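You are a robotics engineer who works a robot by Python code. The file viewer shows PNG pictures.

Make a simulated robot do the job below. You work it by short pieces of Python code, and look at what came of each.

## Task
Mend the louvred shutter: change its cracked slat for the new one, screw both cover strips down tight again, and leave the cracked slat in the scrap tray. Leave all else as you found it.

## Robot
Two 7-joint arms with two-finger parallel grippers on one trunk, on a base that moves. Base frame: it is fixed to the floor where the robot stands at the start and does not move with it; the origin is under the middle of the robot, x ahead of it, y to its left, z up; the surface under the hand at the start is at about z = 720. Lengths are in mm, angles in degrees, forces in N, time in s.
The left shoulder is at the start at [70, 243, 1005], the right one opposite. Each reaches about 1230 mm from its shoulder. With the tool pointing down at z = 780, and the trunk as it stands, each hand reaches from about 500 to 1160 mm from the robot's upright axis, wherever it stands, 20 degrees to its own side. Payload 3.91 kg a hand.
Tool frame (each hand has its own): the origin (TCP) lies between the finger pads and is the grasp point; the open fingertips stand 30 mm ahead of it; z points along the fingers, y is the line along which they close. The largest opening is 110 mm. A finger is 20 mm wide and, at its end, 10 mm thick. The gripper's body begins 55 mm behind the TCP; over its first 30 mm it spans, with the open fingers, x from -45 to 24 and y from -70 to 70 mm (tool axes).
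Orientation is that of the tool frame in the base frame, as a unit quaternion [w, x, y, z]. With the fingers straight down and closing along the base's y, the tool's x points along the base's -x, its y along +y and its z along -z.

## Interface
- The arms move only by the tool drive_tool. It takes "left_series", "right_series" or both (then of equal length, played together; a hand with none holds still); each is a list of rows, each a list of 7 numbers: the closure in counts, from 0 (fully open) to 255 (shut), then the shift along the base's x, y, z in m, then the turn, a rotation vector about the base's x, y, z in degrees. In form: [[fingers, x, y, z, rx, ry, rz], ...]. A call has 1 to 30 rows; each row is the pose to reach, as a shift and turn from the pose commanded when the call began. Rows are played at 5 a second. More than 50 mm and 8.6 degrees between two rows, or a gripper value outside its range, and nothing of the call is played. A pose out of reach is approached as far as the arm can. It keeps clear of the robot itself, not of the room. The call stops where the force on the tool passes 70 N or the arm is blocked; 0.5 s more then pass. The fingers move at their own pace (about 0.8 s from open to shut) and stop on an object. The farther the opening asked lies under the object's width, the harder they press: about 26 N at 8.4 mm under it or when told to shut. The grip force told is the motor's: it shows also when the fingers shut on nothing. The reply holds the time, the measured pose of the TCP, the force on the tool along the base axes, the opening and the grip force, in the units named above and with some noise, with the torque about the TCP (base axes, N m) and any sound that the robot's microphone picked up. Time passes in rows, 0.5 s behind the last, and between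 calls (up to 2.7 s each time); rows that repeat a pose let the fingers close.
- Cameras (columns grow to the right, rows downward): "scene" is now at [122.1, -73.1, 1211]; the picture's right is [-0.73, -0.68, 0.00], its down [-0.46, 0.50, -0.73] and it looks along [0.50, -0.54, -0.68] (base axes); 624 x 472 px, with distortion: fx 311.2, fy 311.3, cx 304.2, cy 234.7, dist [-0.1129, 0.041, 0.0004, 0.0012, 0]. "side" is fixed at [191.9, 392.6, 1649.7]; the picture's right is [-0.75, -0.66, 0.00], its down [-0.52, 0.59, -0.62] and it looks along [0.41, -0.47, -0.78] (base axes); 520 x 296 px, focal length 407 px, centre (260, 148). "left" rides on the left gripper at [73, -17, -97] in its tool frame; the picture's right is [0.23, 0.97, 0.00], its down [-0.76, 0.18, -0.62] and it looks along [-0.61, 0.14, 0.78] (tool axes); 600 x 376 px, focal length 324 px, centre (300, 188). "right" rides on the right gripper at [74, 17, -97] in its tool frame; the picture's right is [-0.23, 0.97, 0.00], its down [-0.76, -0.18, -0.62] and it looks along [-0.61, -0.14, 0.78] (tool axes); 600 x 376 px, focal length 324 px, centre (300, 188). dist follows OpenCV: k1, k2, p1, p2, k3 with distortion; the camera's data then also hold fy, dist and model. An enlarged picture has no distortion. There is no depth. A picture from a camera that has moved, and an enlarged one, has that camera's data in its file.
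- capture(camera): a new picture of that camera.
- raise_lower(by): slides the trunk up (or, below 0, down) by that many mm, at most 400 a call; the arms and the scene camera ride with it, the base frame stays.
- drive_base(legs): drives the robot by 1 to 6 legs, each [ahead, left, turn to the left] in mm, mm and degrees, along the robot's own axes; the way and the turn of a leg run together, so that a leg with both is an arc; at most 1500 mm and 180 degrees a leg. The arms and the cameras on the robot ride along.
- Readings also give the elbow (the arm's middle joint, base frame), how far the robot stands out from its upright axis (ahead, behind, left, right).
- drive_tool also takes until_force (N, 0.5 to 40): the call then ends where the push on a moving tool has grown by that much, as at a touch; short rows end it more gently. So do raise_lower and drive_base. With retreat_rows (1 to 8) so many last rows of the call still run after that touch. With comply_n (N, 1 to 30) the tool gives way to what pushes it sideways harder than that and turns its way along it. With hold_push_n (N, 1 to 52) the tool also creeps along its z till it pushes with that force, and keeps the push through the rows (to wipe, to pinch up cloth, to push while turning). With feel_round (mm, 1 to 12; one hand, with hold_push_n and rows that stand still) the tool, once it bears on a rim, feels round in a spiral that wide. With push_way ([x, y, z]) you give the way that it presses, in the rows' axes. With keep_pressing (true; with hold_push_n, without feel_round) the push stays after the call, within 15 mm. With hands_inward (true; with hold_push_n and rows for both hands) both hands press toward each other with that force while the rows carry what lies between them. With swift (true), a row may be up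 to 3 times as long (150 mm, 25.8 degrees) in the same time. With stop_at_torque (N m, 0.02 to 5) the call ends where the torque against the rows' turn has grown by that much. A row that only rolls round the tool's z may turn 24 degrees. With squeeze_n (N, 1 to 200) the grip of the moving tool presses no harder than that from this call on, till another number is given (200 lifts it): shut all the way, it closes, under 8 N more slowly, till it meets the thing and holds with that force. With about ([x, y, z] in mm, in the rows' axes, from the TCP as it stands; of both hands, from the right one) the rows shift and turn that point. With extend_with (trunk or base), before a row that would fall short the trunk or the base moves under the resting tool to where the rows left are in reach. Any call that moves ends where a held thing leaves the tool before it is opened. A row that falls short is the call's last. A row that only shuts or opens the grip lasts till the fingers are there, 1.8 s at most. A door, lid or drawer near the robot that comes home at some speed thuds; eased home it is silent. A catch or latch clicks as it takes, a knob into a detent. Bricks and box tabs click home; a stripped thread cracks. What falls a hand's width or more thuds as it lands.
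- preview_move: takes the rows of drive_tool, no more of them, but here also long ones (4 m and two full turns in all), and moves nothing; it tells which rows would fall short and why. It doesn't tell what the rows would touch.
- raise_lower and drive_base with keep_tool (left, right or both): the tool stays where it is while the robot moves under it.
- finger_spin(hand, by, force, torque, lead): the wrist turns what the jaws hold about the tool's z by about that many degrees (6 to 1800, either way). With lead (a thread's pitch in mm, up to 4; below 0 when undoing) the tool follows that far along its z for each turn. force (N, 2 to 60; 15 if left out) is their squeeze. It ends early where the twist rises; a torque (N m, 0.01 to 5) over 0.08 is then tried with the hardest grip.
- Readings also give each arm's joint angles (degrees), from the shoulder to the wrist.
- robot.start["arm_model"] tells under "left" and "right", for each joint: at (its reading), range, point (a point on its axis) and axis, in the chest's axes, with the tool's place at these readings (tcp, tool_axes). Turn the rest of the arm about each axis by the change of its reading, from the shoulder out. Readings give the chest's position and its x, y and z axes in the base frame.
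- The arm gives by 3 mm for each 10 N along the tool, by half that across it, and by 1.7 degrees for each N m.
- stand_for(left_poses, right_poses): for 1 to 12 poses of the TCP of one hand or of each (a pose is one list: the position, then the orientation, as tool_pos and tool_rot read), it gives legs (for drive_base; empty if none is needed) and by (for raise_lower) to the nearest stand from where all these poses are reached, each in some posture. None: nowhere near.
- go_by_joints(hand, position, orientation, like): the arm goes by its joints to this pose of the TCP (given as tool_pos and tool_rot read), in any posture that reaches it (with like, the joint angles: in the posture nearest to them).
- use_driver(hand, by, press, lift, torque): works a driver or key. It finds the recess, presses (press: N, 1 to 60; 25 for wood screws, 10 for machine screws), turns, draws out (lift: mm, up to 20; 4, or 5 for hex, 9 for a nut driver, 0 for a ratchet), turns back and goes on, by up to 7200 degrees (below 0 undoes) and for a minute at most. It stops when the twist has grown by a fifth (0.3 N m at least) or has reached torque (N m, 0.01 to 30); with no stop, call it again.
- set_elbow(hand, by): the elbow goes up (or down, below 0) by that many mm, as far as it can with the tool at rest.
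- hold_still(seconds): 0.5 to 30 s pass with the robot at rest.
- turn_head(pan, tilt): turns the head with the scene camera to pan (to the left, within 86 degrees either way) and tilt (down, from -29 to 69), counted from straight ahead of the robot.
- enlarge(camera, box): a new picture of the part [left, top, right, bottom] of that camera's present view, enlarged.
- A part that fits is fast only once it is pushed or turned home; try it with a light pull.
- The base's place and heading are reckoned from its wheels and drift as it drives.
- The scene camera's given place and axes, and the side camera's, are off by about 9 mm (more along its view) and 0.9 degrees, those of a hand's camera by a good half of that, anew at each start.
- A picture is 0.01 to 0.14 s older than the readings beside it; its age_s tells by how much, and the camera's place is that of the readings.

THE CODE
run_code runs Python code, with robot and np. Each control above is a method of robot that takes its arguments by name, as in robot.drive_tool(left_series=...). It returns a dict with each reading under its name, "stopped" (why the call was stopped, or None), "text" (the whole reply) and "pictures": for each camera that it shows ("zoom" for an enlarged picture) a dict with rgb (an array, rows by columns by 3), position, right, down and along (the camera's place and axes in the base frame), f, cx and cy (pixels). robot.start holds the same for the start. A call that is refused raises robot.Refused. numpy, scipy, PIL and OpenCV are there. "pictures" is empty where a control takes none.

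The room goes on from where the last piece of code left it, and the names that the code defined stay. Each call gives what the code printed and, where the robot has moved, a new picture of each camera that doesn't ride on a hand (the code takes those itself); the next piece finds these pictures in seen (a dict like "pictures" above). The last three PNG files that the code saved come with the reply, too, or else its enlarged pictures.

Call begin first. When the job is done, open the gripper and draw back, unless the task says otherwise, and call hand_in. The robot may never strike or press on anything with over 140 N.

Request:
begin()

```text
The code runs in /workdir/runs/start0.
t: 0.0
left_tool_pos: [640.9, -28.7, 871.1]
left_tool_rot: [0.0, 0.0, 1.0, 0.001]
left_wrist_force: [-0.6, 0.4, 0.2]
left_torque: [0.02, 0.0, -0.04]
left_finger_gap: 110.0
left_grasp_force: 0.0
left_joint angles: [71.2, 23.1, -61.6, 114.6, 81.4, -115.3, 85.1]
left_elbow: [558.8, 425.4, 854.9]
right_tool_pos: [557.9, -690.4, 880.7]
right_tool_rot: [0.0, 0.001, 1.0, 0.0]
right_wrist_force: [0.4, 0.0, 0.1]
right_torque: [0.01, 0.02, 0.04]
right_finger_gap: 110.0
right_grasp_force: 0.0
right_joint angles: [-5.8, 76.7, 24.9, 110.1, 83.1, -111.8, 15.1]
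right_elbow: [93.5, -770.3, 893.3]
trunk travel left (down, up): [-450.0, 490.0]
robot x, y, heading: [-1.9, 4.8, -0.2]
stands out: [689.0, 270.0, 509.0, 859.0]
chest position: [7.9, -4.4, 1004.3]
chest axes: [[1.0, 0.0, -0.0076], [0.0, 1.0, 0.0041], [0.0076, -0.0041, 1.0]]
head pan, tilt: [-47.3, 42.4]
at 0 s; pictures: scene, side
```

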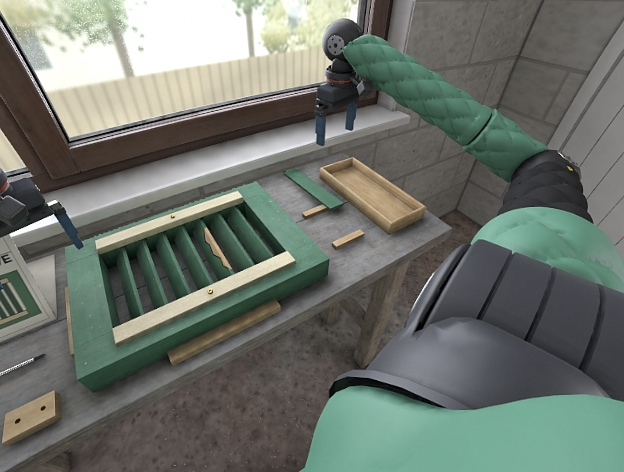

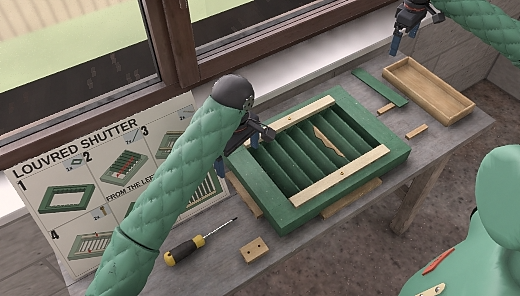

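```python
from PIL import Image
import numpy as np
print(robot.start.keys())
for k,v in robot.start.items():
    if k not in('pictures','text'): print(k,v)
def save(p,name,scale=1):
    im=Image.fromarray(np.asarray(p['rgb']).astype(np.uint8))
    if scale!=1: im=im.resize((int(im.width*scale),int(im.height*scale)),Image.LANCZOS)
    im.save(name)
r=robot.enlarge(camera='side',box=[0,85,240,290]); save(r['pictures']['zoom'],'a.png'); print(r['text'], r['pictures']['zoom']['rgb'].shape)
r=robot.enlarge(camera='scene',box=[50,170,340,400]); save(r['pictures']['zoom'],'b.png')
r=robot.enlarge(camera='scene',box=[260,140,460,290]); save(r['pictures']['zoom'],'c.png')
```

```text
dict_keys(['stopped', 'text', 't', 'left_tool_pos', 'left_tool_rot', 'left_wrist_force', 'left_torque', 'left_finger_gap', 'left_grasp_force', 'left_joint angles', 'left_elbow', 'right_tool_pos', 'right_tool_rot', 'right_wrist_force', 'right_torque', 'right_finger_gap', 'right_grasp_force', 'right_joint angles', 'right_elbow', 'trunk travel left (down, up)', 'robot x, y, heading', 'stands out', 'chest position', 'chest axes', 'head pan, tilt', 'pictures', 'arm_model'])
stopped None
t 0.0
left_tool_pos [640.9, -28.7, 871.1]
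left_tool_rot [0.0, 0.0, 1.0, 0.001]
left_wrist_force [-0.6, 0.4, 0.2]
left_torque [0.02, 0.0, -0.04]
left_finger_gap 110.0
left_grasp_force 0.0
left_joint angles [71.2, 23.1, -61.6, 114.6, 81.4, -115.3, 85.1]
left_elbow [558.8, 425.4, 854.9]
right_tool_pos [557.9, -690.4, 880.7]
right_tool_rot [0.0, 0.001, 1.0, 0.0]
right_wrist_force [0.4, 0.0, 0.1]
right_torque [0.01, 0.02, 0.04]
right_finger_gap 110.0
right_grasp_force 0.0
right_joint angles [-5.8, 76.7, 24.9, 110.1, 83.1, -111.8, 15.1]
right_elbow [93.5, -770.3, 893.3]
trunk travel left (down, up) [-450.0, 490.0]
robot x, y, heading [-1.9, 4.8, -0.2]
stands out [689.0, 270.0, 509.0, 859.0]
chest position [7.9, -4.4, 1004.3]
chest axes [[1.0, 0.0, -0.0076], [0.0, 1.0, 0.0041], [0.0076, -0.0041, 1.0]]
head pan, tilt [-47.3, 42.4]
arm_model {'left': {'at': [71.19, 23.06, -61.65, 114.58, 81.36, -115.31, 85.14], 'range': [[-66.0, 170.0], [-23.0, 147.0], [-147.0, 147.0], [2.0, 144.0], [-164.0, 164.0], [-115.0, 115.0], [-172.0, 172.0]], 'point': [[62.4, 160.0, 0.6], [62.4, 246.6, 0.2], [204.1, 310.0, -47.1], [552.3, 427.8, -144.7], [600.4, 285.2, -79.7], [624.3, -19.5, 68.1], [625.1, -19.9, 13.1]], 'axis': [[0.0, -1.0, 0.0041], [0.3152, 0.0039, 0.949], [-0.8732, -0.3905, 0.2916], [-0.1008, -0.4406, -0.892], [-0.0705, 0.8975, -0.4354], [-0.9963, -0.0849, -0.0138], [-0.0145, 0.0076, 0.9999]], 'slides': [False, False, False, False, False, False, False], 'tcp': [627.1, -20.9, -121.8], 'tool_axes': [[-0.9999, -0.0003, -0.0145], [-0.0002, 1.0, -0.0076], [0.0145, -0.0076, -0.9999]]}, 'right': {'at': [-5.79, 76.73, 24.92, 110.08, 83.07, -111.77, 15.14], 'range': [[-66.0, 170.0], [-23.0, 147.0], [-147.0, 147.0], [2.0, 144.0], [-164.0, 164.0], [-115.0, 115.0], [-172.0, 172.0]], 'point': [[62.4, -151.7, 1.8], [62.4, -238.4, 2.2], [58.9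, -396.4, -34.2], [85.7, -768.8, -107.2], [239.3, -764.8, -49.9], [541.9, -681.7, 79.6], [542.7, -682.2, 24.6]], 'axis': [[0.0, -1.0, 0.0041], [-0.9956, 0.0004, 0.0933], [-0.0214, -0.9742, -0.2245], [-0.3373, -0.2044, 0.919], [0.8913, 0.2448, 0.3816], [0.26, -0.9655, 0.0121], [0.0143, -0.0087, -0.9999]], 'slides': [False, False, False, False, False, False, False], 'tcp': [544.6, -683.4, -110.4], 'tool_axes': [[-0.9999, 0.001, -0.0143], [0.0011, 1.0, -0.0087], [0.0143, -0.0087, -0.9999]]}}
1.44 times; it has an f, cx and cy of its own (296, 520, 3)
at 0 s; pictures: a.png, b.png, c.png
```

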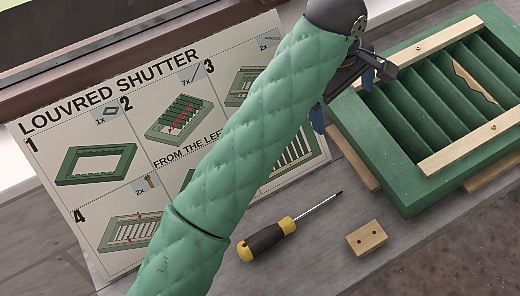

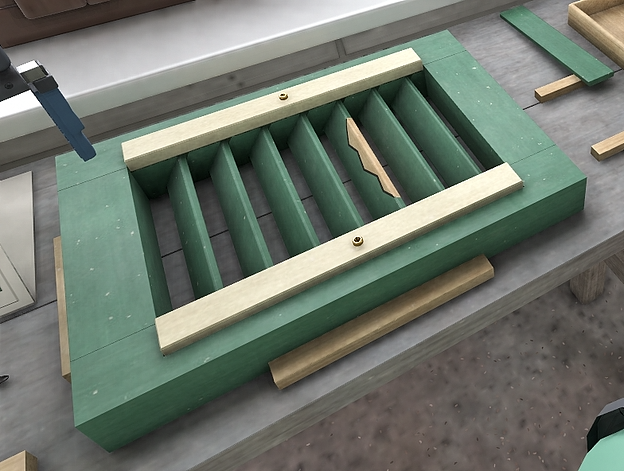

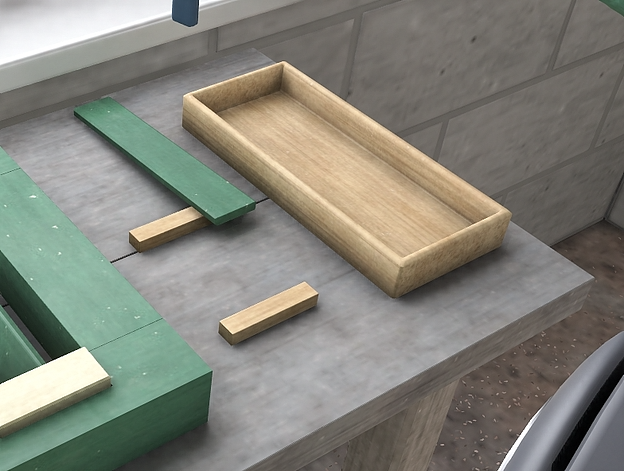

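```python
r=robot.capture(camera='left'); pl=r['pictures']['left']; save(pl,'a.png',1.5)
print({k:v for k,v in pl.items() if k!='rgb'})
r=robot.capture(camera='right'); pr=r['pictures']['right']; save(pr,'b.png',1.5)
print({k:v for k,v in pr.items() if k!='rgb'})
r=robot.turn_head(pan=10,tilt=35); print(r['text'])
r=robot.capture(camera='scene'); save(r['pictures']['scene'],'c.png',1.5)
print({k:v for k,v in r['pictures']['scene'].items() if k!='rgb'})
```

```text
{'position': array([569.2, -44.3, 969. ]), 'right': array([-2.271e-01,  9.739e-01, -2.000e-04]), 'down': array([0.7626, 0.178 , 0.6219]), 'along': array([ 0.6057,  0.1411, -0.7831]), 'f': 324.4, 'cx': 300.0, 'cy': 188.0, 'age_s': 0.021}
{'position': array([ 484.6, -673.8,  976.2]), 'right': array([ 2.281e-01,  9.736e-01, -5.000e-04]), 'down': array([ 0.7616, -0.1781,  0.623 ]), 'along': array([ 0.6065, -0.1425, -0.7822]), 'f': 324.4, 'cx': 300.0, 'cy': 188.0, 'age_s': 0.032}
t: 1.7
left_tool_pos: [641.1, -28.8, 871.2]
left_tool_rot: [0.0, 0.0, 1.0, 0.001]
left_wrist_force: [0.2, 0.4, -0.2]
left_torque: [-0.02, -0.01, -0.02]
left_finger_gap: 110.0
left_grasp_force: 0.1
left_joint angles: [71.2, 23.0, -61.7, 114.5, 81.4, -115.4, 85.1]
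left_elbow: [558.8, 425.4, 854.9]
right_tool_pos: [557.6, -690.5, 880.6]
right_tool_rot: [-0.001, 0.001, 1.0, 0.0]
right_wrist_force: [-1.0, 0.4, -0.3]
right_torque: [0.04, -0.02, 0.02]
right_finger_gap: 110.0
right_grasp_force: 0.0
right_joint angles: [-5.8, 76.7, 25.0, 110.1, 83.1, -111.8, 15.1]
right_elbow: [91.8, -772.9, 896.7]
trunk travel left (down, up): [-450.0, 490.0]
robot x, y, heading: [-1.9, 4.8, -0.2]
stands out: [689.0, 270.0, 509.0, 858.0]
chest position: [7.9, -4.4, 1004.3]
chest axes: [[1.0, 0.0, -0.0076], [0.0, 1.0, 0.0041], [0.0076, -0.0041, 1.0]]
head pan, tilt: [10.0, 34.9]
{'position': array([ 156.4,   12.1, 1223.6]), 'right': array([ 0.1731, -0.9849, -0.0053]), 'down': array([-0.57  , -0.0958, -0.816 ]), 'along': array([ 0.8032,  0.1443, -0.578 ]), 'f': 311.2, 'cx': 304.2, 'cy': 234.7, 'fy': 311.3, 'dist': array([-0.1129,  0.041 ,  0.0004,  0.0012,  0.    ]), 'model': 'radial', 'age_s': 0.04}
at 2 s; pictures: scene, side, a.png, b.png, c.png
```

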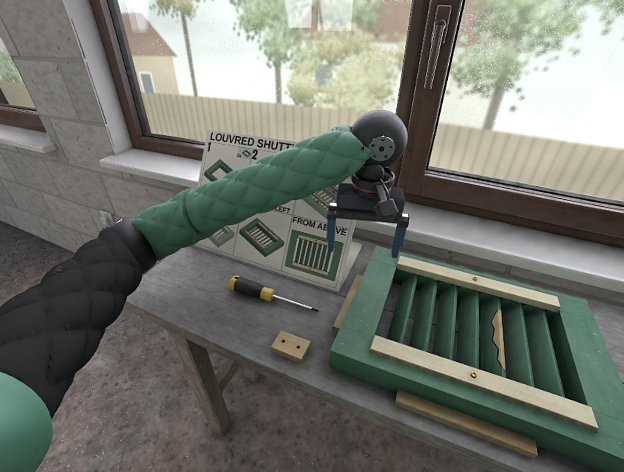

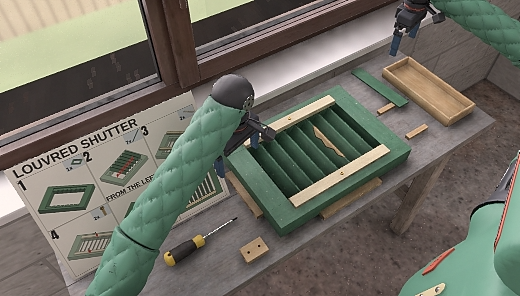

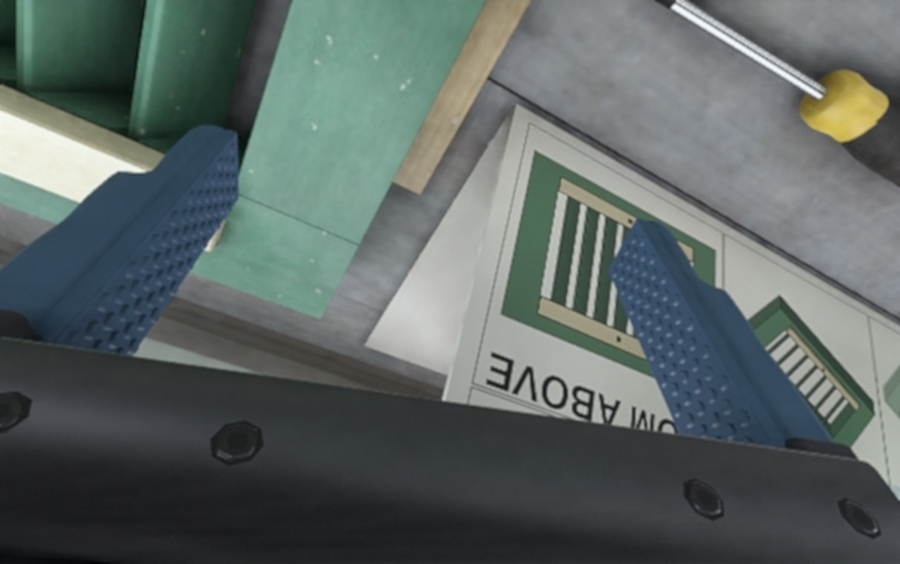

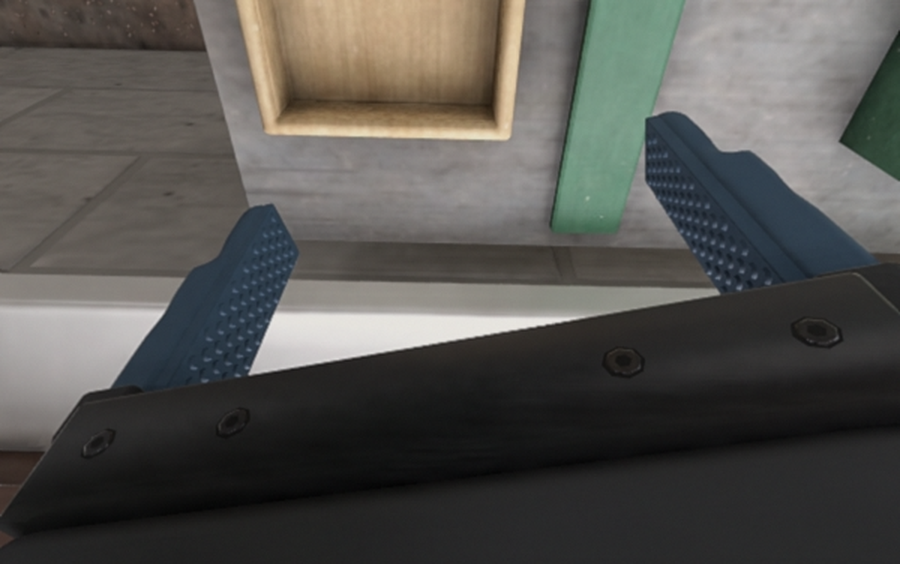

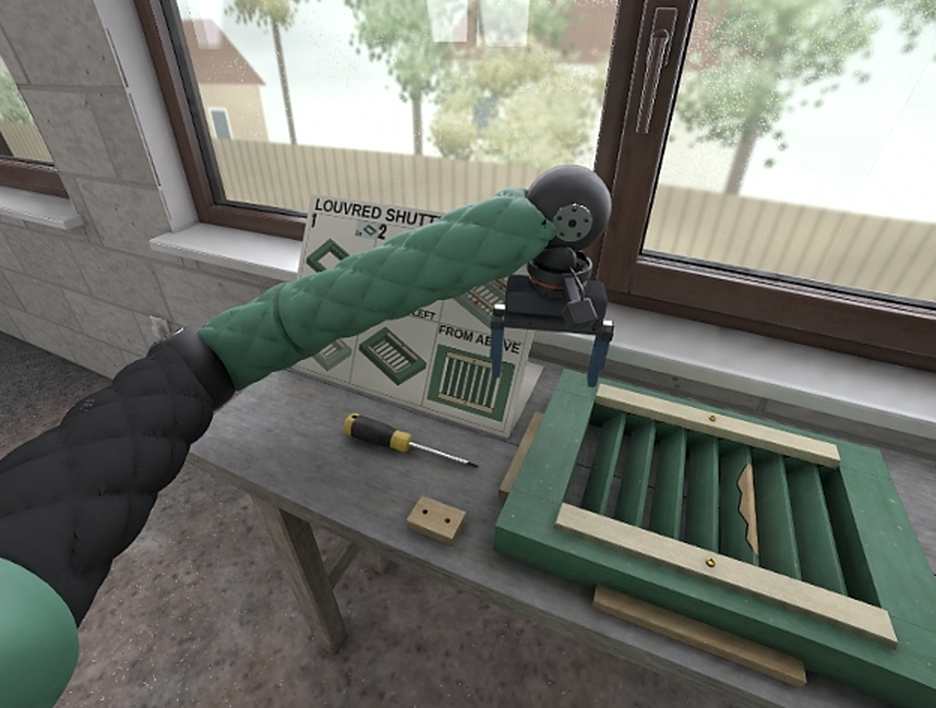

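```python
import cv2
from scipy.spatial.transform import Rotation as Rot
def ray(p,u,v):
    fx=p['f']; fy=p.get('fy',fx)
    if p.get('dist') is not None:
        K=np.array([[fx,0,p['cx']],[0,fy,p['cy']],[0,0,1.]])
        x,y=cv2.undistortPointsIter(np.array([[[u,v]]],float),K,np.array(p['dist'],float),None,None,(3,50,1e-9))[0,0]
    else:
        x=(u-p['cx'])/fx; y=(v-p['cy'])/fy
    d=x*np.array(p['right'])+y*np.array(p['down'])+np.array(p['along'])
    return np.array(p['position'],float), d/np.linalg.norm(d)
def onz(p,u,v,z):
    o,d=ray(p,u,v); return o+d*(z-o[2])/d[2]
def proj(p,P):
    q=np.array(P,float)-np.array(p['position'])
    x=q@p['right']/(q@p['along']); y=q@p['down']/(q@p['along'])
    if p.get('dist') is not None:
        k1,k2,p1,p2,k3=p['dist']; r2=x*x+y*y; f=1+k1*r2+k2*r2*r2+k3*r2**3
        x,y=x*f+2*p1*x*y+p2*(r2+2*x*x), y*f+p1*(r2+2*y*y)+2*p2*x*y
    return np.array([p['cx']+p['f']*x,p['cy']+p.get('fy',p['f'])*y])
def tri(obs):
    A=np.zeros((3,3)); b=np.zeros(3); rs=[]
    for p,u,v in obs:
        o,d=ray(p,u,v); M=np.eye(3)-np.outer(d,d); A+=M; b+=M@o; rs.append((o,d))
    P=np.linalg.solve(A,b)
    return P,[round(float(np.linalg.norm((np.eye(3)-np.outer(d,d))@(P-o))),2) for o,d in rs]
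np.set_printoptions(precision=2,suppress=True,linewidth=150)
s0=robot.start['pictures']['scene']; sd=robot.start['pictures']['side']; s1=seen['scene']
print('screw near',tri([(s0,210,291),(sd,341,173),(s1,473.5,375)]))
print('screw far',tri([(s0,173,216.5),(sd,301,114),(s1,474.5,279)]))
for n,(u,v) in dict(sd_butt=(231,283),sd_tip=(319,311),block=(291,345),fr_nl=(330,352),fr_fl=(374,246),fr_fr=(587,299)).items():
    print(n,onz(s1,u,v,735),onz(s1,u,v,765))
for n,(u,v) in dict(slat1=(290,171),slat2=(336,206),tray1=(320,168),tray2=(353,157),tray3=(425,206),tray4=(388,223),b1=(315,211),b2=(349,238),fr_nr=(329,259),fr_fr=(259,182),fr_nl=(78,380)).items():
    print(n,onz(s0,u,v,730),onz(s0,u,v,765))
```

```text
screw near (array([ 428.94, -187.05,  810.93]), [5.01, 2.67, 2.45])
screw far (array([ 599.  , -228.96,  852.02]), [2.55, 13.71, 12.91])
sd_butt [623.03 264.02 735.  ] [594.38 248.55 765.  ]
sd_tip [576.85  58.22 735.  ] [551.04  55.39 765.  ]
block [487.93  97.6  735.  ] [467.57  92.35 765.  ]
fr_nl [485.24  25.72 735.  ] [465.05  24.89 765.  ]
fr_fl [815.48 -53.05 735.  ] [775.02 -49.05 765.  ]
fr_fr [ 697.32 -523.49  735.  ] [ 664.11 -490.6   765.  ]
slat1 [ 689.6 -627.6  730. ] [ 648.3  -587.25  765.  ]
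slat2 [ 486.25 -587.48  730.  ] [ 459.76 -550.05  765.  ]
tray1 [ 636.28 -700.52  730.  ] [ 598.87 -654.87  765.  ]
tray2 [ 604.41 -823.22  730.  ] [ 569.31 -768.64  765.  ]
tray3 [ 318.88 -745.86  730.  ] [ 304.56 -696.9   765.  ]
tray4 [ 354.08 -620.92  730.  ] [ 337.2  -581.05  765.  ]
b1 [ 511.7  -535.98  730.  ] [ 483.35 -502.29  765.  ]
b2 [ 391.48 -515.1   730.  ] [ 371.88 -482.94  765.  ]
fr_nr [ 383.79 -434.85  730.  ] [ 364.75 -408.52  765.  ]
fr_fr [ 712.37 -527.34  730.  ] [ 669.42 -494.29  765.  ]
fr_nl [506.06  37.07 730.  ] [478.12  29.05 765.  ]
at 2 s; pictures: none, as the robot has not moved
```

```python
def q2R(q): return Rot.from_quat([q[1],q[2],q[3],q[0]])
def R2q(R): x,y,z,w=R.as_quat(); return [w,x,y,z]
ST={}
def upd(r):
    global ST
    if 'left_tool_pos' in r: ST=r
    return r
def pose(h): return np.array(ST[h+'_tool_pos'],float), q2R(ST[h+'_tool_rot'])
def brief(r,h=None):
    for hh in ([h] if h else ['left','right']):
        print(hh,'pos',r[hh+'_tool_pos'],'rot',r[hh+'_tool_rot'],'F',r[hh+'_wrist_force'],'T',r[hh+'_torque'],'gap',r[hh+'_finger_gap'],'gf',r[hh+'_grasp_force'])
        print('   joints',r[hh+'_joint angles'],'elbow',r[hh+'_elbow'])
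    known=('t:','left_','right_','trunk','robot x','stands','chest','head')
    ex=[l for l in r['text'].split('\n') if not l.startswith(known)]
    print('   t',r.get('t'),'stopped',r.get('stopped'),ex)
r=upd(robot.raise_lower(by=170)); brief(r)
GR={'left':0,'right':0}
def rows_to(h,P,R=None,g=None,step=30,astep=6,n=None):
    p0,R0=pose(h)
    if R is None: R=R0
    if g is None: g=GR[h]
    d=np.array(P,float)-p0; rv=(R*R0.inv()).as_rotvec(degrees=True)
    if n is None: n=max(1,int(np.ceil(np.linalg.norm(d)/step)),int(np.ceil(np.linalg.norm(rv)/astep)))
    return [[g,*(d*(i/n)/1000),*(rv*i/n)] for i in range(1,n+1)]
rows=rows_to('left',[600,420,1120])
print(robot.preview_move(left_series=rows)['text'])
```

```text
left pos [641.3, -29.1, 1041.2] rot [0.0, 0.0, 1.0, 0.001] F [-0.6, -0.1, 0.3] T [0.03, -0.01, 0.01] gap 110.0 gf 0.2
   joints [71.1, 23.0, -61.6, 114.7, 81.4, -115.5, 85.3] elbow [558.1, 424.8, 1028.1]
right pos [559.1, -692.4, 1047.8] rot [-0.001, 0.001, 1.0, 0.0] F [-0.6, 0.2, -0.3] T [0.0, 0.0, 0.0] gap 110.0 gf 0.1
   joints [-5.6, 76.4, 24.9, 110.1, 82.9, -112.1, 15.1] elbow [93.8, -773.9, 1061.7]
   t 4.3 stopped None []
every row is in reach
at 4 s; pictures: scene, side
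```

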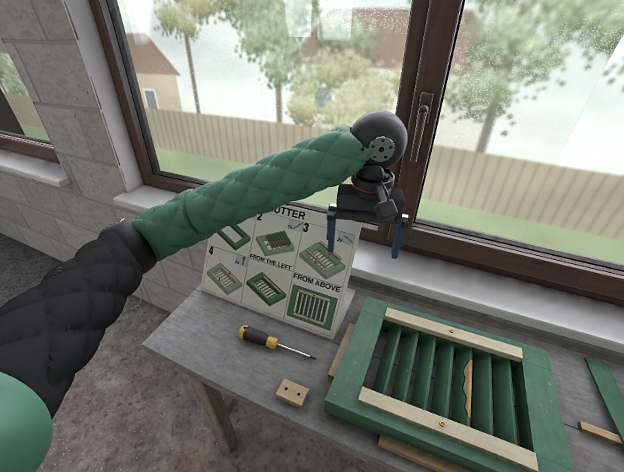

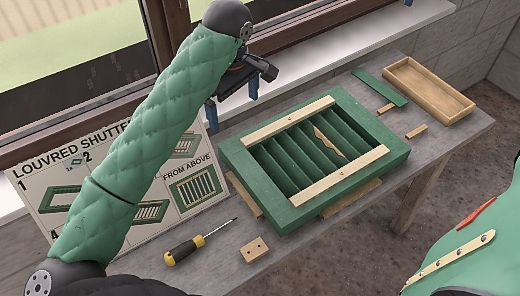

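```python
def zoom(cam,box,name,scale=1.5):
    r=robot.enlarge(camera=cam,box=box); p=r['pictures']['zoom']; save(p,name,scale); return p
z=zoom('scene',[200,200,360,335],'a.png')
z=zoom('scene',[250,208,354,286],'b.png')
z=zoom('scene',[200,250,304,328],'c.png')
```

```text
at 4 s; pictures: a.png, b.png, c.png
```

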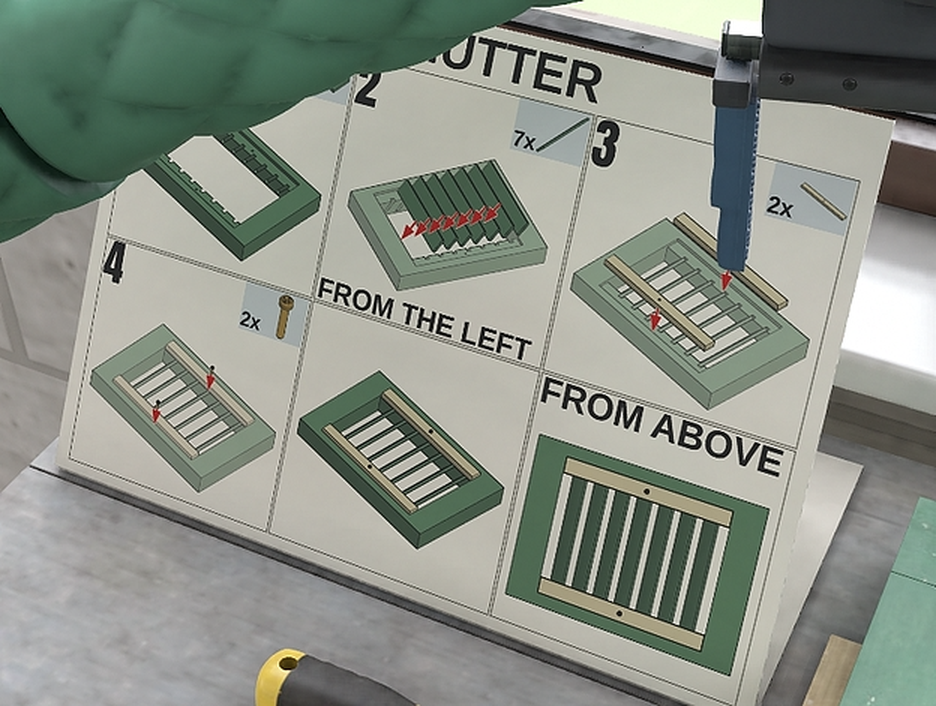

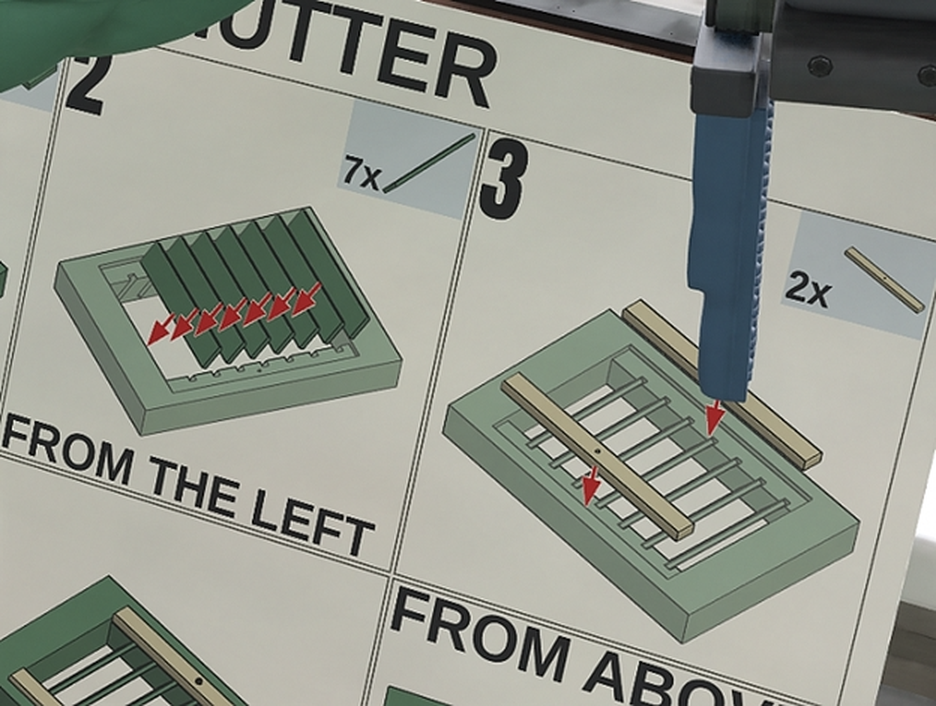

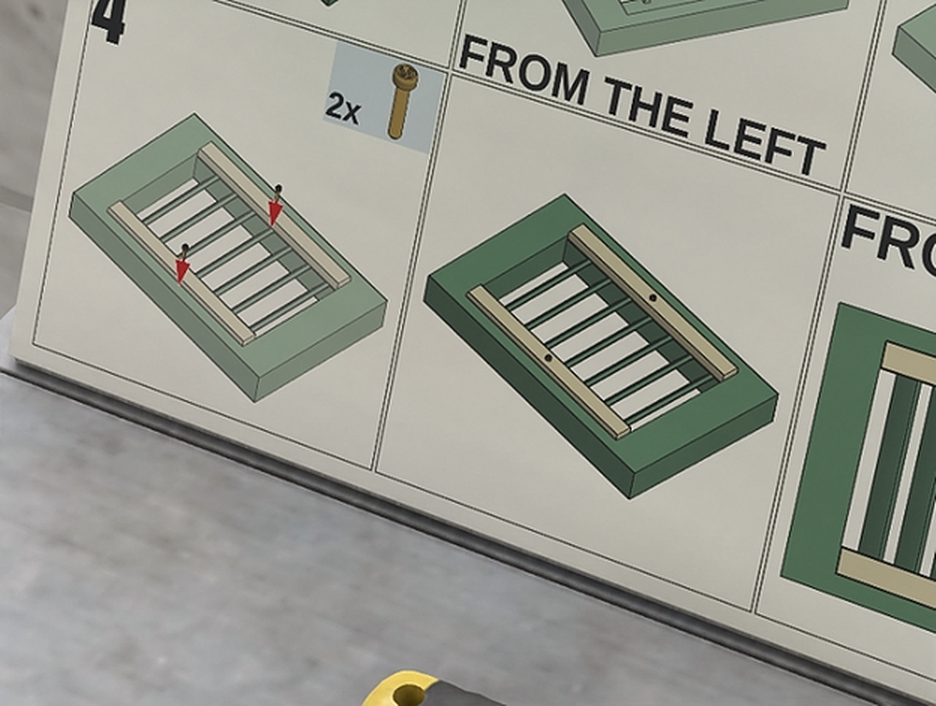

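```python
r=upd(robot.turn_head(pan=-85,tilt=35)); save(robot.capture(camera='scene')['pictures']['scene'],'a.png')
r=upd(robot.turn_head(pan=85,tilt=35)); save(robot.capture(camera='scene')['pictures']['scene'],'b.png')
r=upd(robot.turn_head(pan=-22,tilt=55)); s2=robot.capture(camera='scene')['pictures']['scene']; save(s2,'c.png',2)
```

```text
at 12 s; pictures: scene, side, a.png, b.png, c.png
```

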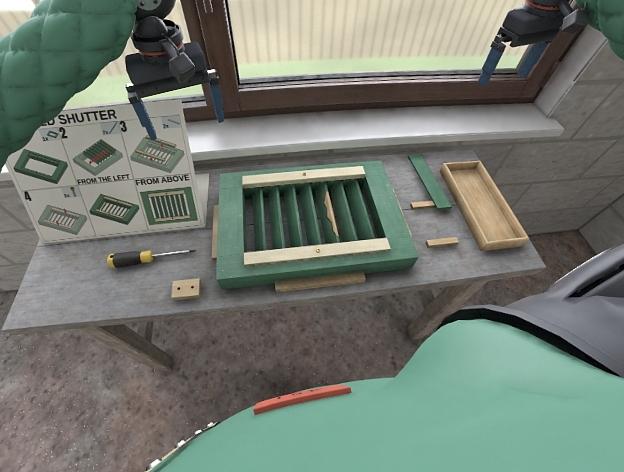

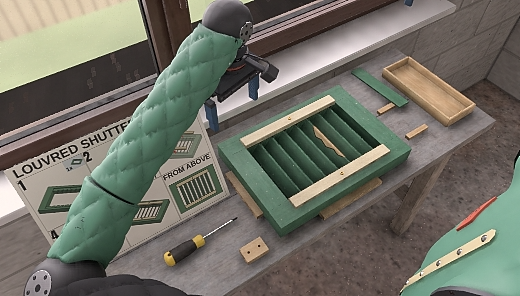

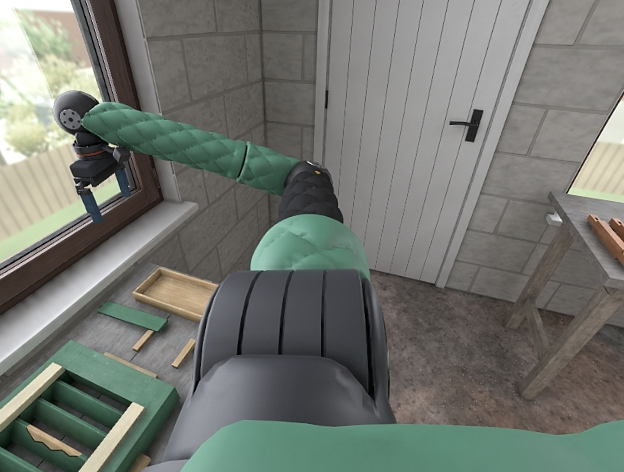

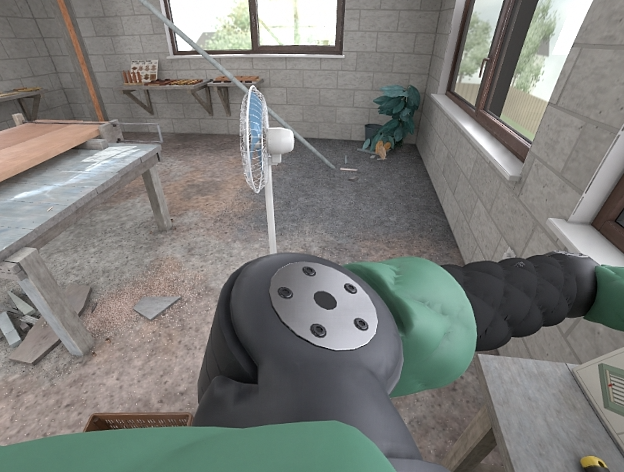

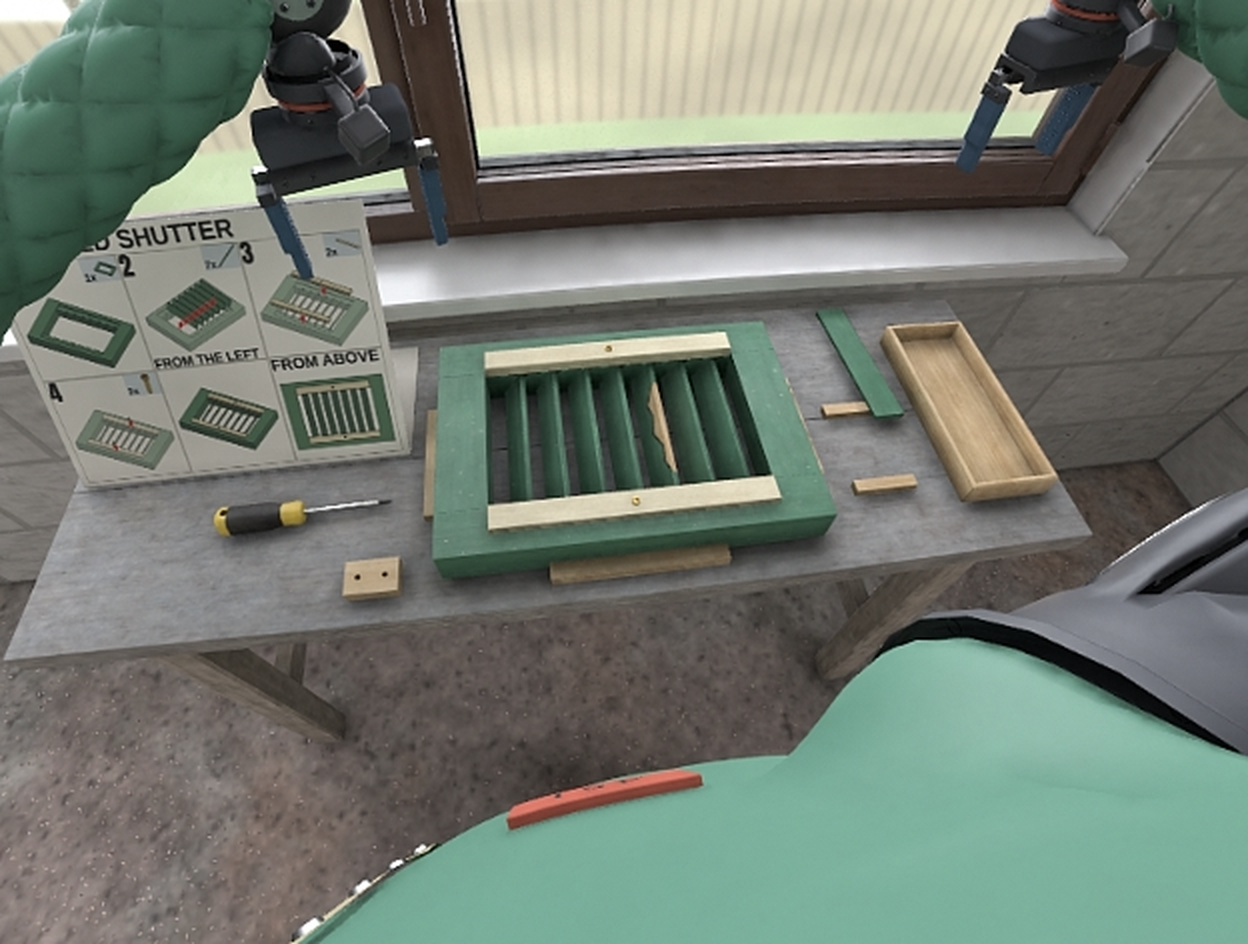

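```python
pts=dict(t_nl=(4/2,659/2,720),t_nr=(1090/2,533/2,720),t_fr=(945/2,301/2,720),f_nl=(433/2,557/2,765),f_nr=(836/2,513/2,765),f_fl=(441/2,347/2,765),f_fr=(764/2,321/2,765),sn=(636/2,501/2,775),sf=(608/2,348/2,775),butt=(215/2,522/2,734),tip=(390/2,501/2,725),blk=(371/2,575/2,740))
W={}
for n,(u,v,z) in pts.items(): W[n]=onz(s2,u,v,z); print(n,W[n])
d=W['t_nl']-W['t_nr']; print(np.degrees(np.arctan2(d[1],d[0]))-90)
d=W['f_nl']-W['f_nr']; print(np.degrees(np.arctan2(d[1],d[0]))-90)
def down(yaw): return Rot.from_euler('z',yaw,degrees=True)*q2R([0,0,1,0])
L=[[*W['sn'][:2],960,*R2q(down(-14))],[*W['sf'][:2],960,*R2q(down(-14))],[*W['sn'][:2],960,*R2q(down(-100))]]
Rr=[[*W['sn'][:2],790,*R2q(down(-14))],[*W['sf'][:2],790,*R2q(down(-14))],[*W['blk'][:2],770,*R2q(down(-14))],[600,190,745,*R2q(down(75))]]
print(robot.stand_for(left_poses=L,right_poses=Rr))
```

```text
t_nl [558.58 518.14 720.  ]
t_nr [ 232.46 -714.23  720.  ]
t_fr [ 644.7  -824.25  720.  ]
f_nl [479.18  29.09 765.  ]
f_nr [ 363.09 -403.31  765.  ]
f_fl [788.15 -51.88 765.  ]
f_fr [ 667.55 -486.97  765.  ]
sn [ 457.11 -198.05  775.  ]
sf [ 689.31 -258.25  775.  ]
butt [641.03 273.7  734.  ]
tip [596.24  65.78 725.  ]
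blk [497.38 102.13 740.  ]
-14.82231498761773
-15.028608532693823
{'stopped': None, 'text': 'legs: []\nby: 0.0', 'legs': [], 'by': 0.0, 'pictures': {}}
at 12 s; pictures: scene, side
```

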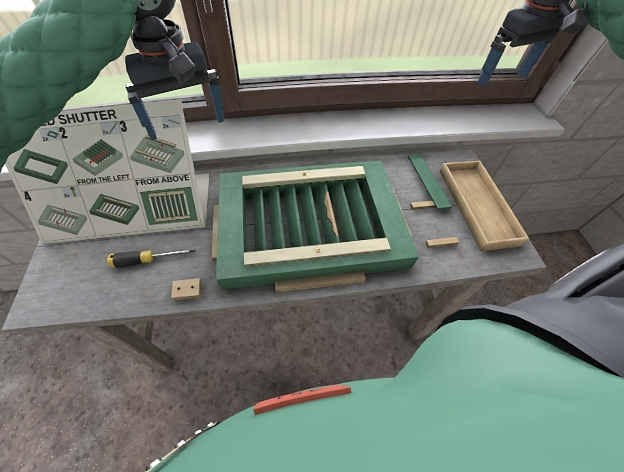

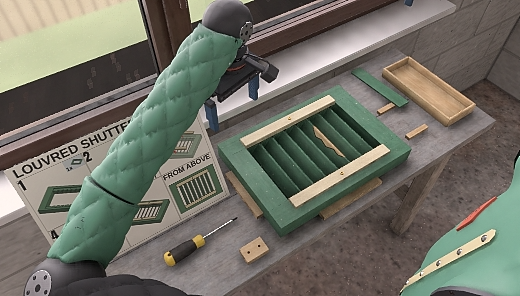

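```python
r=upd(robot.drive_base(legs=[[0,0,-14.8],[-120,0,0]])); brief(r); print(r['robot x, y, heading'])
r=upd(robot.raise_lower(by=50)); brief(r)
r=upd(robot.turn_head(pan=-8,tilt=48))
```

```text
left pos [496.6, -156.9, 1041.8] rot [0.0, 0.126, 0.992, 0.002] F [0.7, 0.2, -0.3] T [-0.02, -0.01, -0.01] gap 110.0 gf 0.1
   joints [71.0, 23.1, -61.6, 114.7, 81.3, -115.4, 85.2] elbow [528.8, 300.3, 1023.3]
right pos [250.6, -778.3, 1048.7] rot [0.0, 0.127, 0.992, 0.001] F [0.4, -0.5, 0.3] T [-0.02, 0.02, -0.02] gap 110.0 gf 0.1
   joints [-5.6, 76.5, 24.9, 110.1, 82.9, -112.1, 15.1] elbow [-218.8, -736.2, 1059.7]
   t 14.3 stopped None []
[-118.5, 28.2, -14.6]
left pos [497.7, -158.2, 1090.9] rot [0.0, 0.126, 0.992, 0.002] F [0.2, -0.1, -0.5] T [0.01, 0.01, -0.01] gap 110.0 gf 0.0
   joints [71.1, 23.1, -61.5, 114.8, 81.4, -115.5, 85.3] elbow [529.7, 300.7, 1075.6]
right pos [250.6, -780.2, 1098.1] rot [0.0, 0.127, 0.992, 0.001] F [0.1, 0.6, 0.8] T [-0.03, -0.02, 0.0] gap 110.0 gf 0.1
   joints [-5.6, 76.2, 25.2, 110.2, 82.8, -112.4, 15.0] elbow [-222.2, -737.9, 1107.2]
   t 15.6 stopped None []
at 17 s; pictures: scene, side
```

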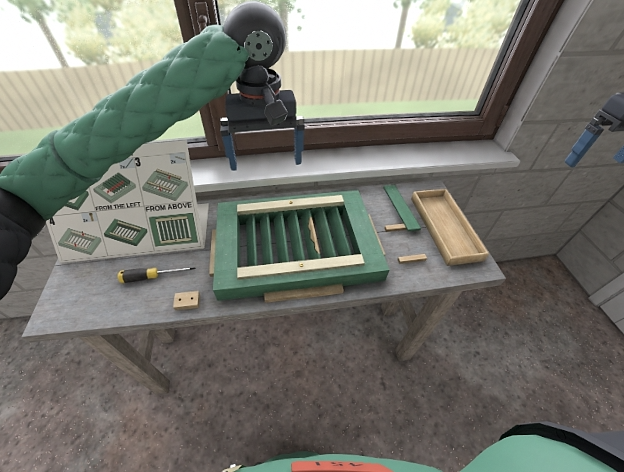

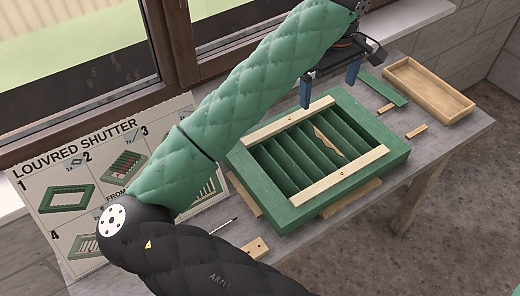

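```python
BA=-15.0
RB=Rot.from_euler('z',BA,degrees=True)
def Wd(p): return RB.apply(np.array(p,float))
def Bn(p): return RB.inv().apply(np.array(p,float))
DOWN=q2R([0,0,1,0])
def ori(yaw=0,ru=0,rv=0):
    # bench-frame orientation: yaw about z, then turn about bench v, then about bench u
    return Rot.from_euler('x',ru,degrees=True)*Rot.from_euler('y',rv,degrees=True)*Rot.from_euler('z',yaw,degrees=True)*DOWN
def bpose(h):
    p,R=pose(h); return Bn(p),RB.inv()*R
def show(h,r=None):
    r=r or ST
    p,R=bpose(h); M=R.as_matrix()
    known=('t:','left_','right_','trunk','robot x','stands','chest','head')
    ex=[l for l in r['text'].split('\n') if not l.startswith(known)]
    print(h,'B',p,'z',np.round(M[:,2],3).tolist(),'y',np.round(M[:,1],3).tolist(),'F',Bn(r[h+'_wrist_force']),'T',Bn(r[h+'_torque']),'gap',r[h+'_finger_gap'],'gf',r[h+'_grasp_force'])
    print('    J',r[h+'_joint angles'],'elb',Bn(r[h+'_elbow']).round(),'stop',r.get('stopped'),ex)
def drive(h,rows,**kw):
    r=upd(robot.drive_tool(**{h+'_series':[[float(x) for x in row] for row in rows]},**kw)); GR[h]=rows[-1][0]; return r
def mv(h,P=None,R=None,g=None,step=30,astep=6,hold=0,pre=True,verbose=True,**kw):
    p0,R0=bpose(h)
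    if P is None: P=p0
    if R is None: R=R0
    rows=rows_to(h,Wd(P),RB*R,g,step,astep)
    if len(rows)+hold>30:
        n=len(rows); k=n//2
        mid=p0+(np.array(P)-p0)*k/n; Rm=Rot.from_rotvec((R*R0.inv()).as_rotvec()*k/n)*R0
        r=mv(h,mid,Rm,g,step,astep,0,pre,False,**kw)
        if r.get('stopped'): show(h); return r
        return mv(h,P,R,g,step,astep,hold,pre,verbose,**kw)
    if pre:
        t=robot.preview_move(**{h+'_series':[[float(x) for x in row] for row in rows]})['text']
        if 'every row is in reach' not in t: raise Exception('preview: '+t)
    r=drive(h,rows+[rows[-1]]*hold,**kw)
    if verbose or r.get('stopped'): show(h)
    return r
def rel(h,d,rv=(0,0,0),g=None,n=None,step=10,hold=0,verbose=True,**kw):
    # relative to the commanded pose, bench axes
    d=np.array(d,float); rv=np.array(rv,float)
    if g is None: g=GR[h]
    if n is None: n=max(1,int(np.ceil(np.linalg.norm(d)/step)),int(np.ceil(np.linalg.norm(rv)/6)))
    rows=[[g,*(Wd(d)*i/n/1000),*(Wd(rv)*i/n)] for i in range(1,n+1)]
    r=drive(h,rows+[rows[-1]]*hold,**kw)
    if verbose: show(h)
    return r
def grip(h,g,n=2,**kw):
    r=drive(h,[[g,0,0,0,0,0,0]]*n,**kw); show(h); return r
def cnt(mm): return float(np.clip(255*(1-mm/110),0,255))
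CAP={'left':[],'right':[]}
def cap(h,name=None,scale=1.5):
    r=robot.capture(camera=h); p=dict(r['pictures'][h]); p['hand']=h; p['tool']=pose(h); p['keys']=list(r.keys())
    CAP[h].append(p)
    if name: save(p,name,scale)
    return p
def sheet(ps,name,cols=2,rot=False,scale=1.0):
    ims=[Image.fromarray(p['rgb']) for p in ps]
    if rot: ims=[i.rotate(180) for i in ims]
    w,h=ims[0].size; rows=(len(ims)+cols-1)//cols
    S=Image.new('RGB',(w*cols,h*rows))
    for i,im in enumerate(ims): S.paste(im,((i%cols)*w,(i//cols)*h))
    if scale!=1: S=S.resize((int(S.width*scale),int(S.height*scale)),Image.LANCZOS)
    S.save(name)
for n in W: print(n,Bn(W[n]))
show('left'); show('right')
mv('left',[480,-60,940],ori(0),hold=2); p=cap('left','a.png'); print(p['keys'])
```

```text
t_nl [405.44 645.06 720.  ]
t_nr [ 409.4  -629.73  720.  ]
t_fr [ 836.07 -629.3   720.  ]
f_nl [455.32 152.12 765.  ]
f_nr [ 455.1 -295.6  765. ]
f_fl [774.72 153.87 765.  ]
f_fr [ 770.84 -297.6   765.  ]
sn [492.8 -73.  775. ]
sf [732.67 -71.04 775.  ]
butt [548.35 430.29 734.  ]
tip [558.9  217.86 725.  ]
blk [454.   227.39 740.  ]
left B [ 520.03  -23.61 1091.7 ] z [-0.001, 0.004, -1.0] y [-0.009, 1.0, 0.004] F [-0.98 -0.57  0.  ] T [-0.02  0.01 -0.01] gap 110.0 gf 0.0
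    J [71.1, 23.1, -61.5, 114.8, 81.4, -115.5, 85.3] elb [ 435.  430. 1075.] stop None []
right B [ 443.37 -689.13 1099.8 ] z [-0.0, 0.002, -1.0] y [-0.007, 1.0, 0.002] F [-0.04 -0.22 -0.1 ] T [-0.   -0.03 -0.05] gap 110.0 gf 0.0
    J [-5.6, 76.3, 25.2, 110.2, 82.8, -112.4, 15.1] elb [ -20. -773. 1110.] stop None []
left B [478.86 -57.73 944.5 ] z [0.001, -0.004, -1.0] y [0.001, 1.0, -0.004] F [-0.92 -0.04  0.1 ] T [ 0.    0.02 -0.04] gap 110.0 gf 0.1
    J [73.8, 25.3, -82.8, 117.3, 76.6, -96.3, 89.8] elb [ 432.  443. 1090.] stop None ["left joints allow a turn about the tool's z of: [260.0, -90.0]"]
['stopped', 'text', 'taken', 'pictures']
at 19 s; pictures: scene, side, a.png
```

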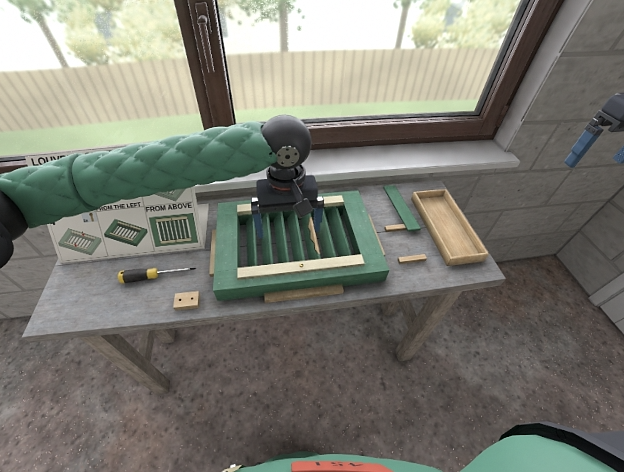

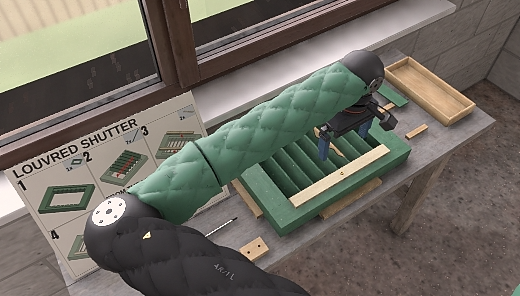

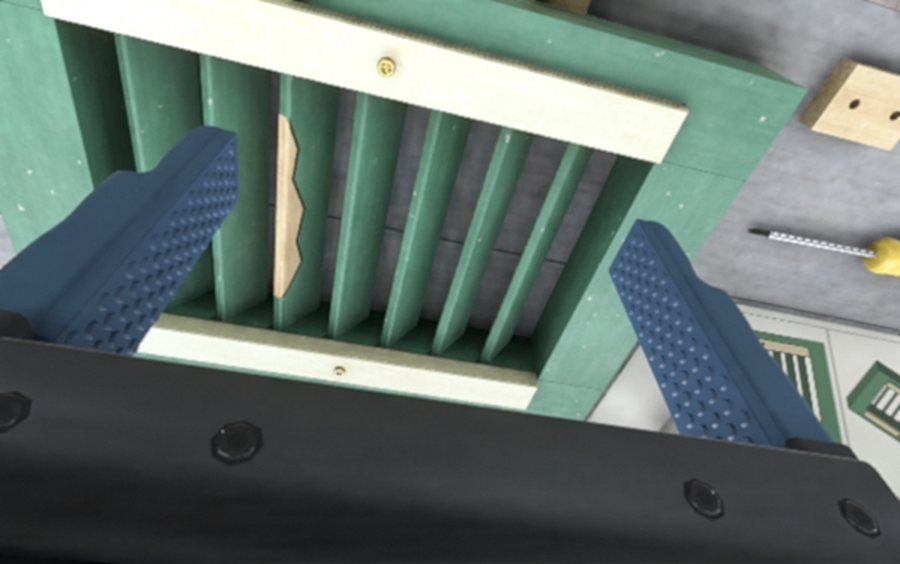

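```python
def goto(h,P=None,R=None,tol=0.6,it=2,**kw):
    p0,R0=bpose(h)
    if P is None: P=p0
    if R is None: R=R0
    v=kw.pop('verbose',True)
    r=mv(h,P,R,hold=2,verbose=False,**kw)
    for i in range(it):
        if r.get('stopped'): break
        p,Rr=bpose(h)
        if np.linalg.norm(p-P)<tol and (R*Rr.inv()).magnitude()<np.radians(0.25): break
        r=mv(h,P,R,hold=2,pre=False,verbose=False)
    if v: show(h)
    return r
views=[([560,-60,900],ori(0,0,15)),([640,-60,900],ori(0,0,20)),([560,20,900],ori(-45,0,0)),([600,0,900],ori(-90,0,0)),([700,-40,900],ori(-120,0,0)),([500,-20,880],ori(-90,-12,0)),([520,-120,900],ori(45,0,0)),([600,-140,900],ori(70,0,0)),([480,-70,860],ori(0,0,0))]
ps=[]
for P,R in views:
    try:
        mv('left',P,R,hold=4,verbose=False); ps.append(cap('left'))
    except Exception as e: print(P,e)
show('left')
sheet(ps,'a.png',3)
```

```text
left B [480.37 -69.54 858.4 ] z [-0.001, -0.006, -1.0] y [-0.003, 1.0, -0.006] F [ 0.12 -0.07 -0.3 ] T [ 0.01 -0.01  0.01] gap 110.0 gf 0.1
    J [66.2, 23.9, -83.9, 113.8, 68.2, -94.6, 87.5] elb [ 414.  433. 1022.] stop None ["left joints allow a turn about the tool's z of: [260.0, -90.0]"]
at 43 s; pictures: scene, side, a.png
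```

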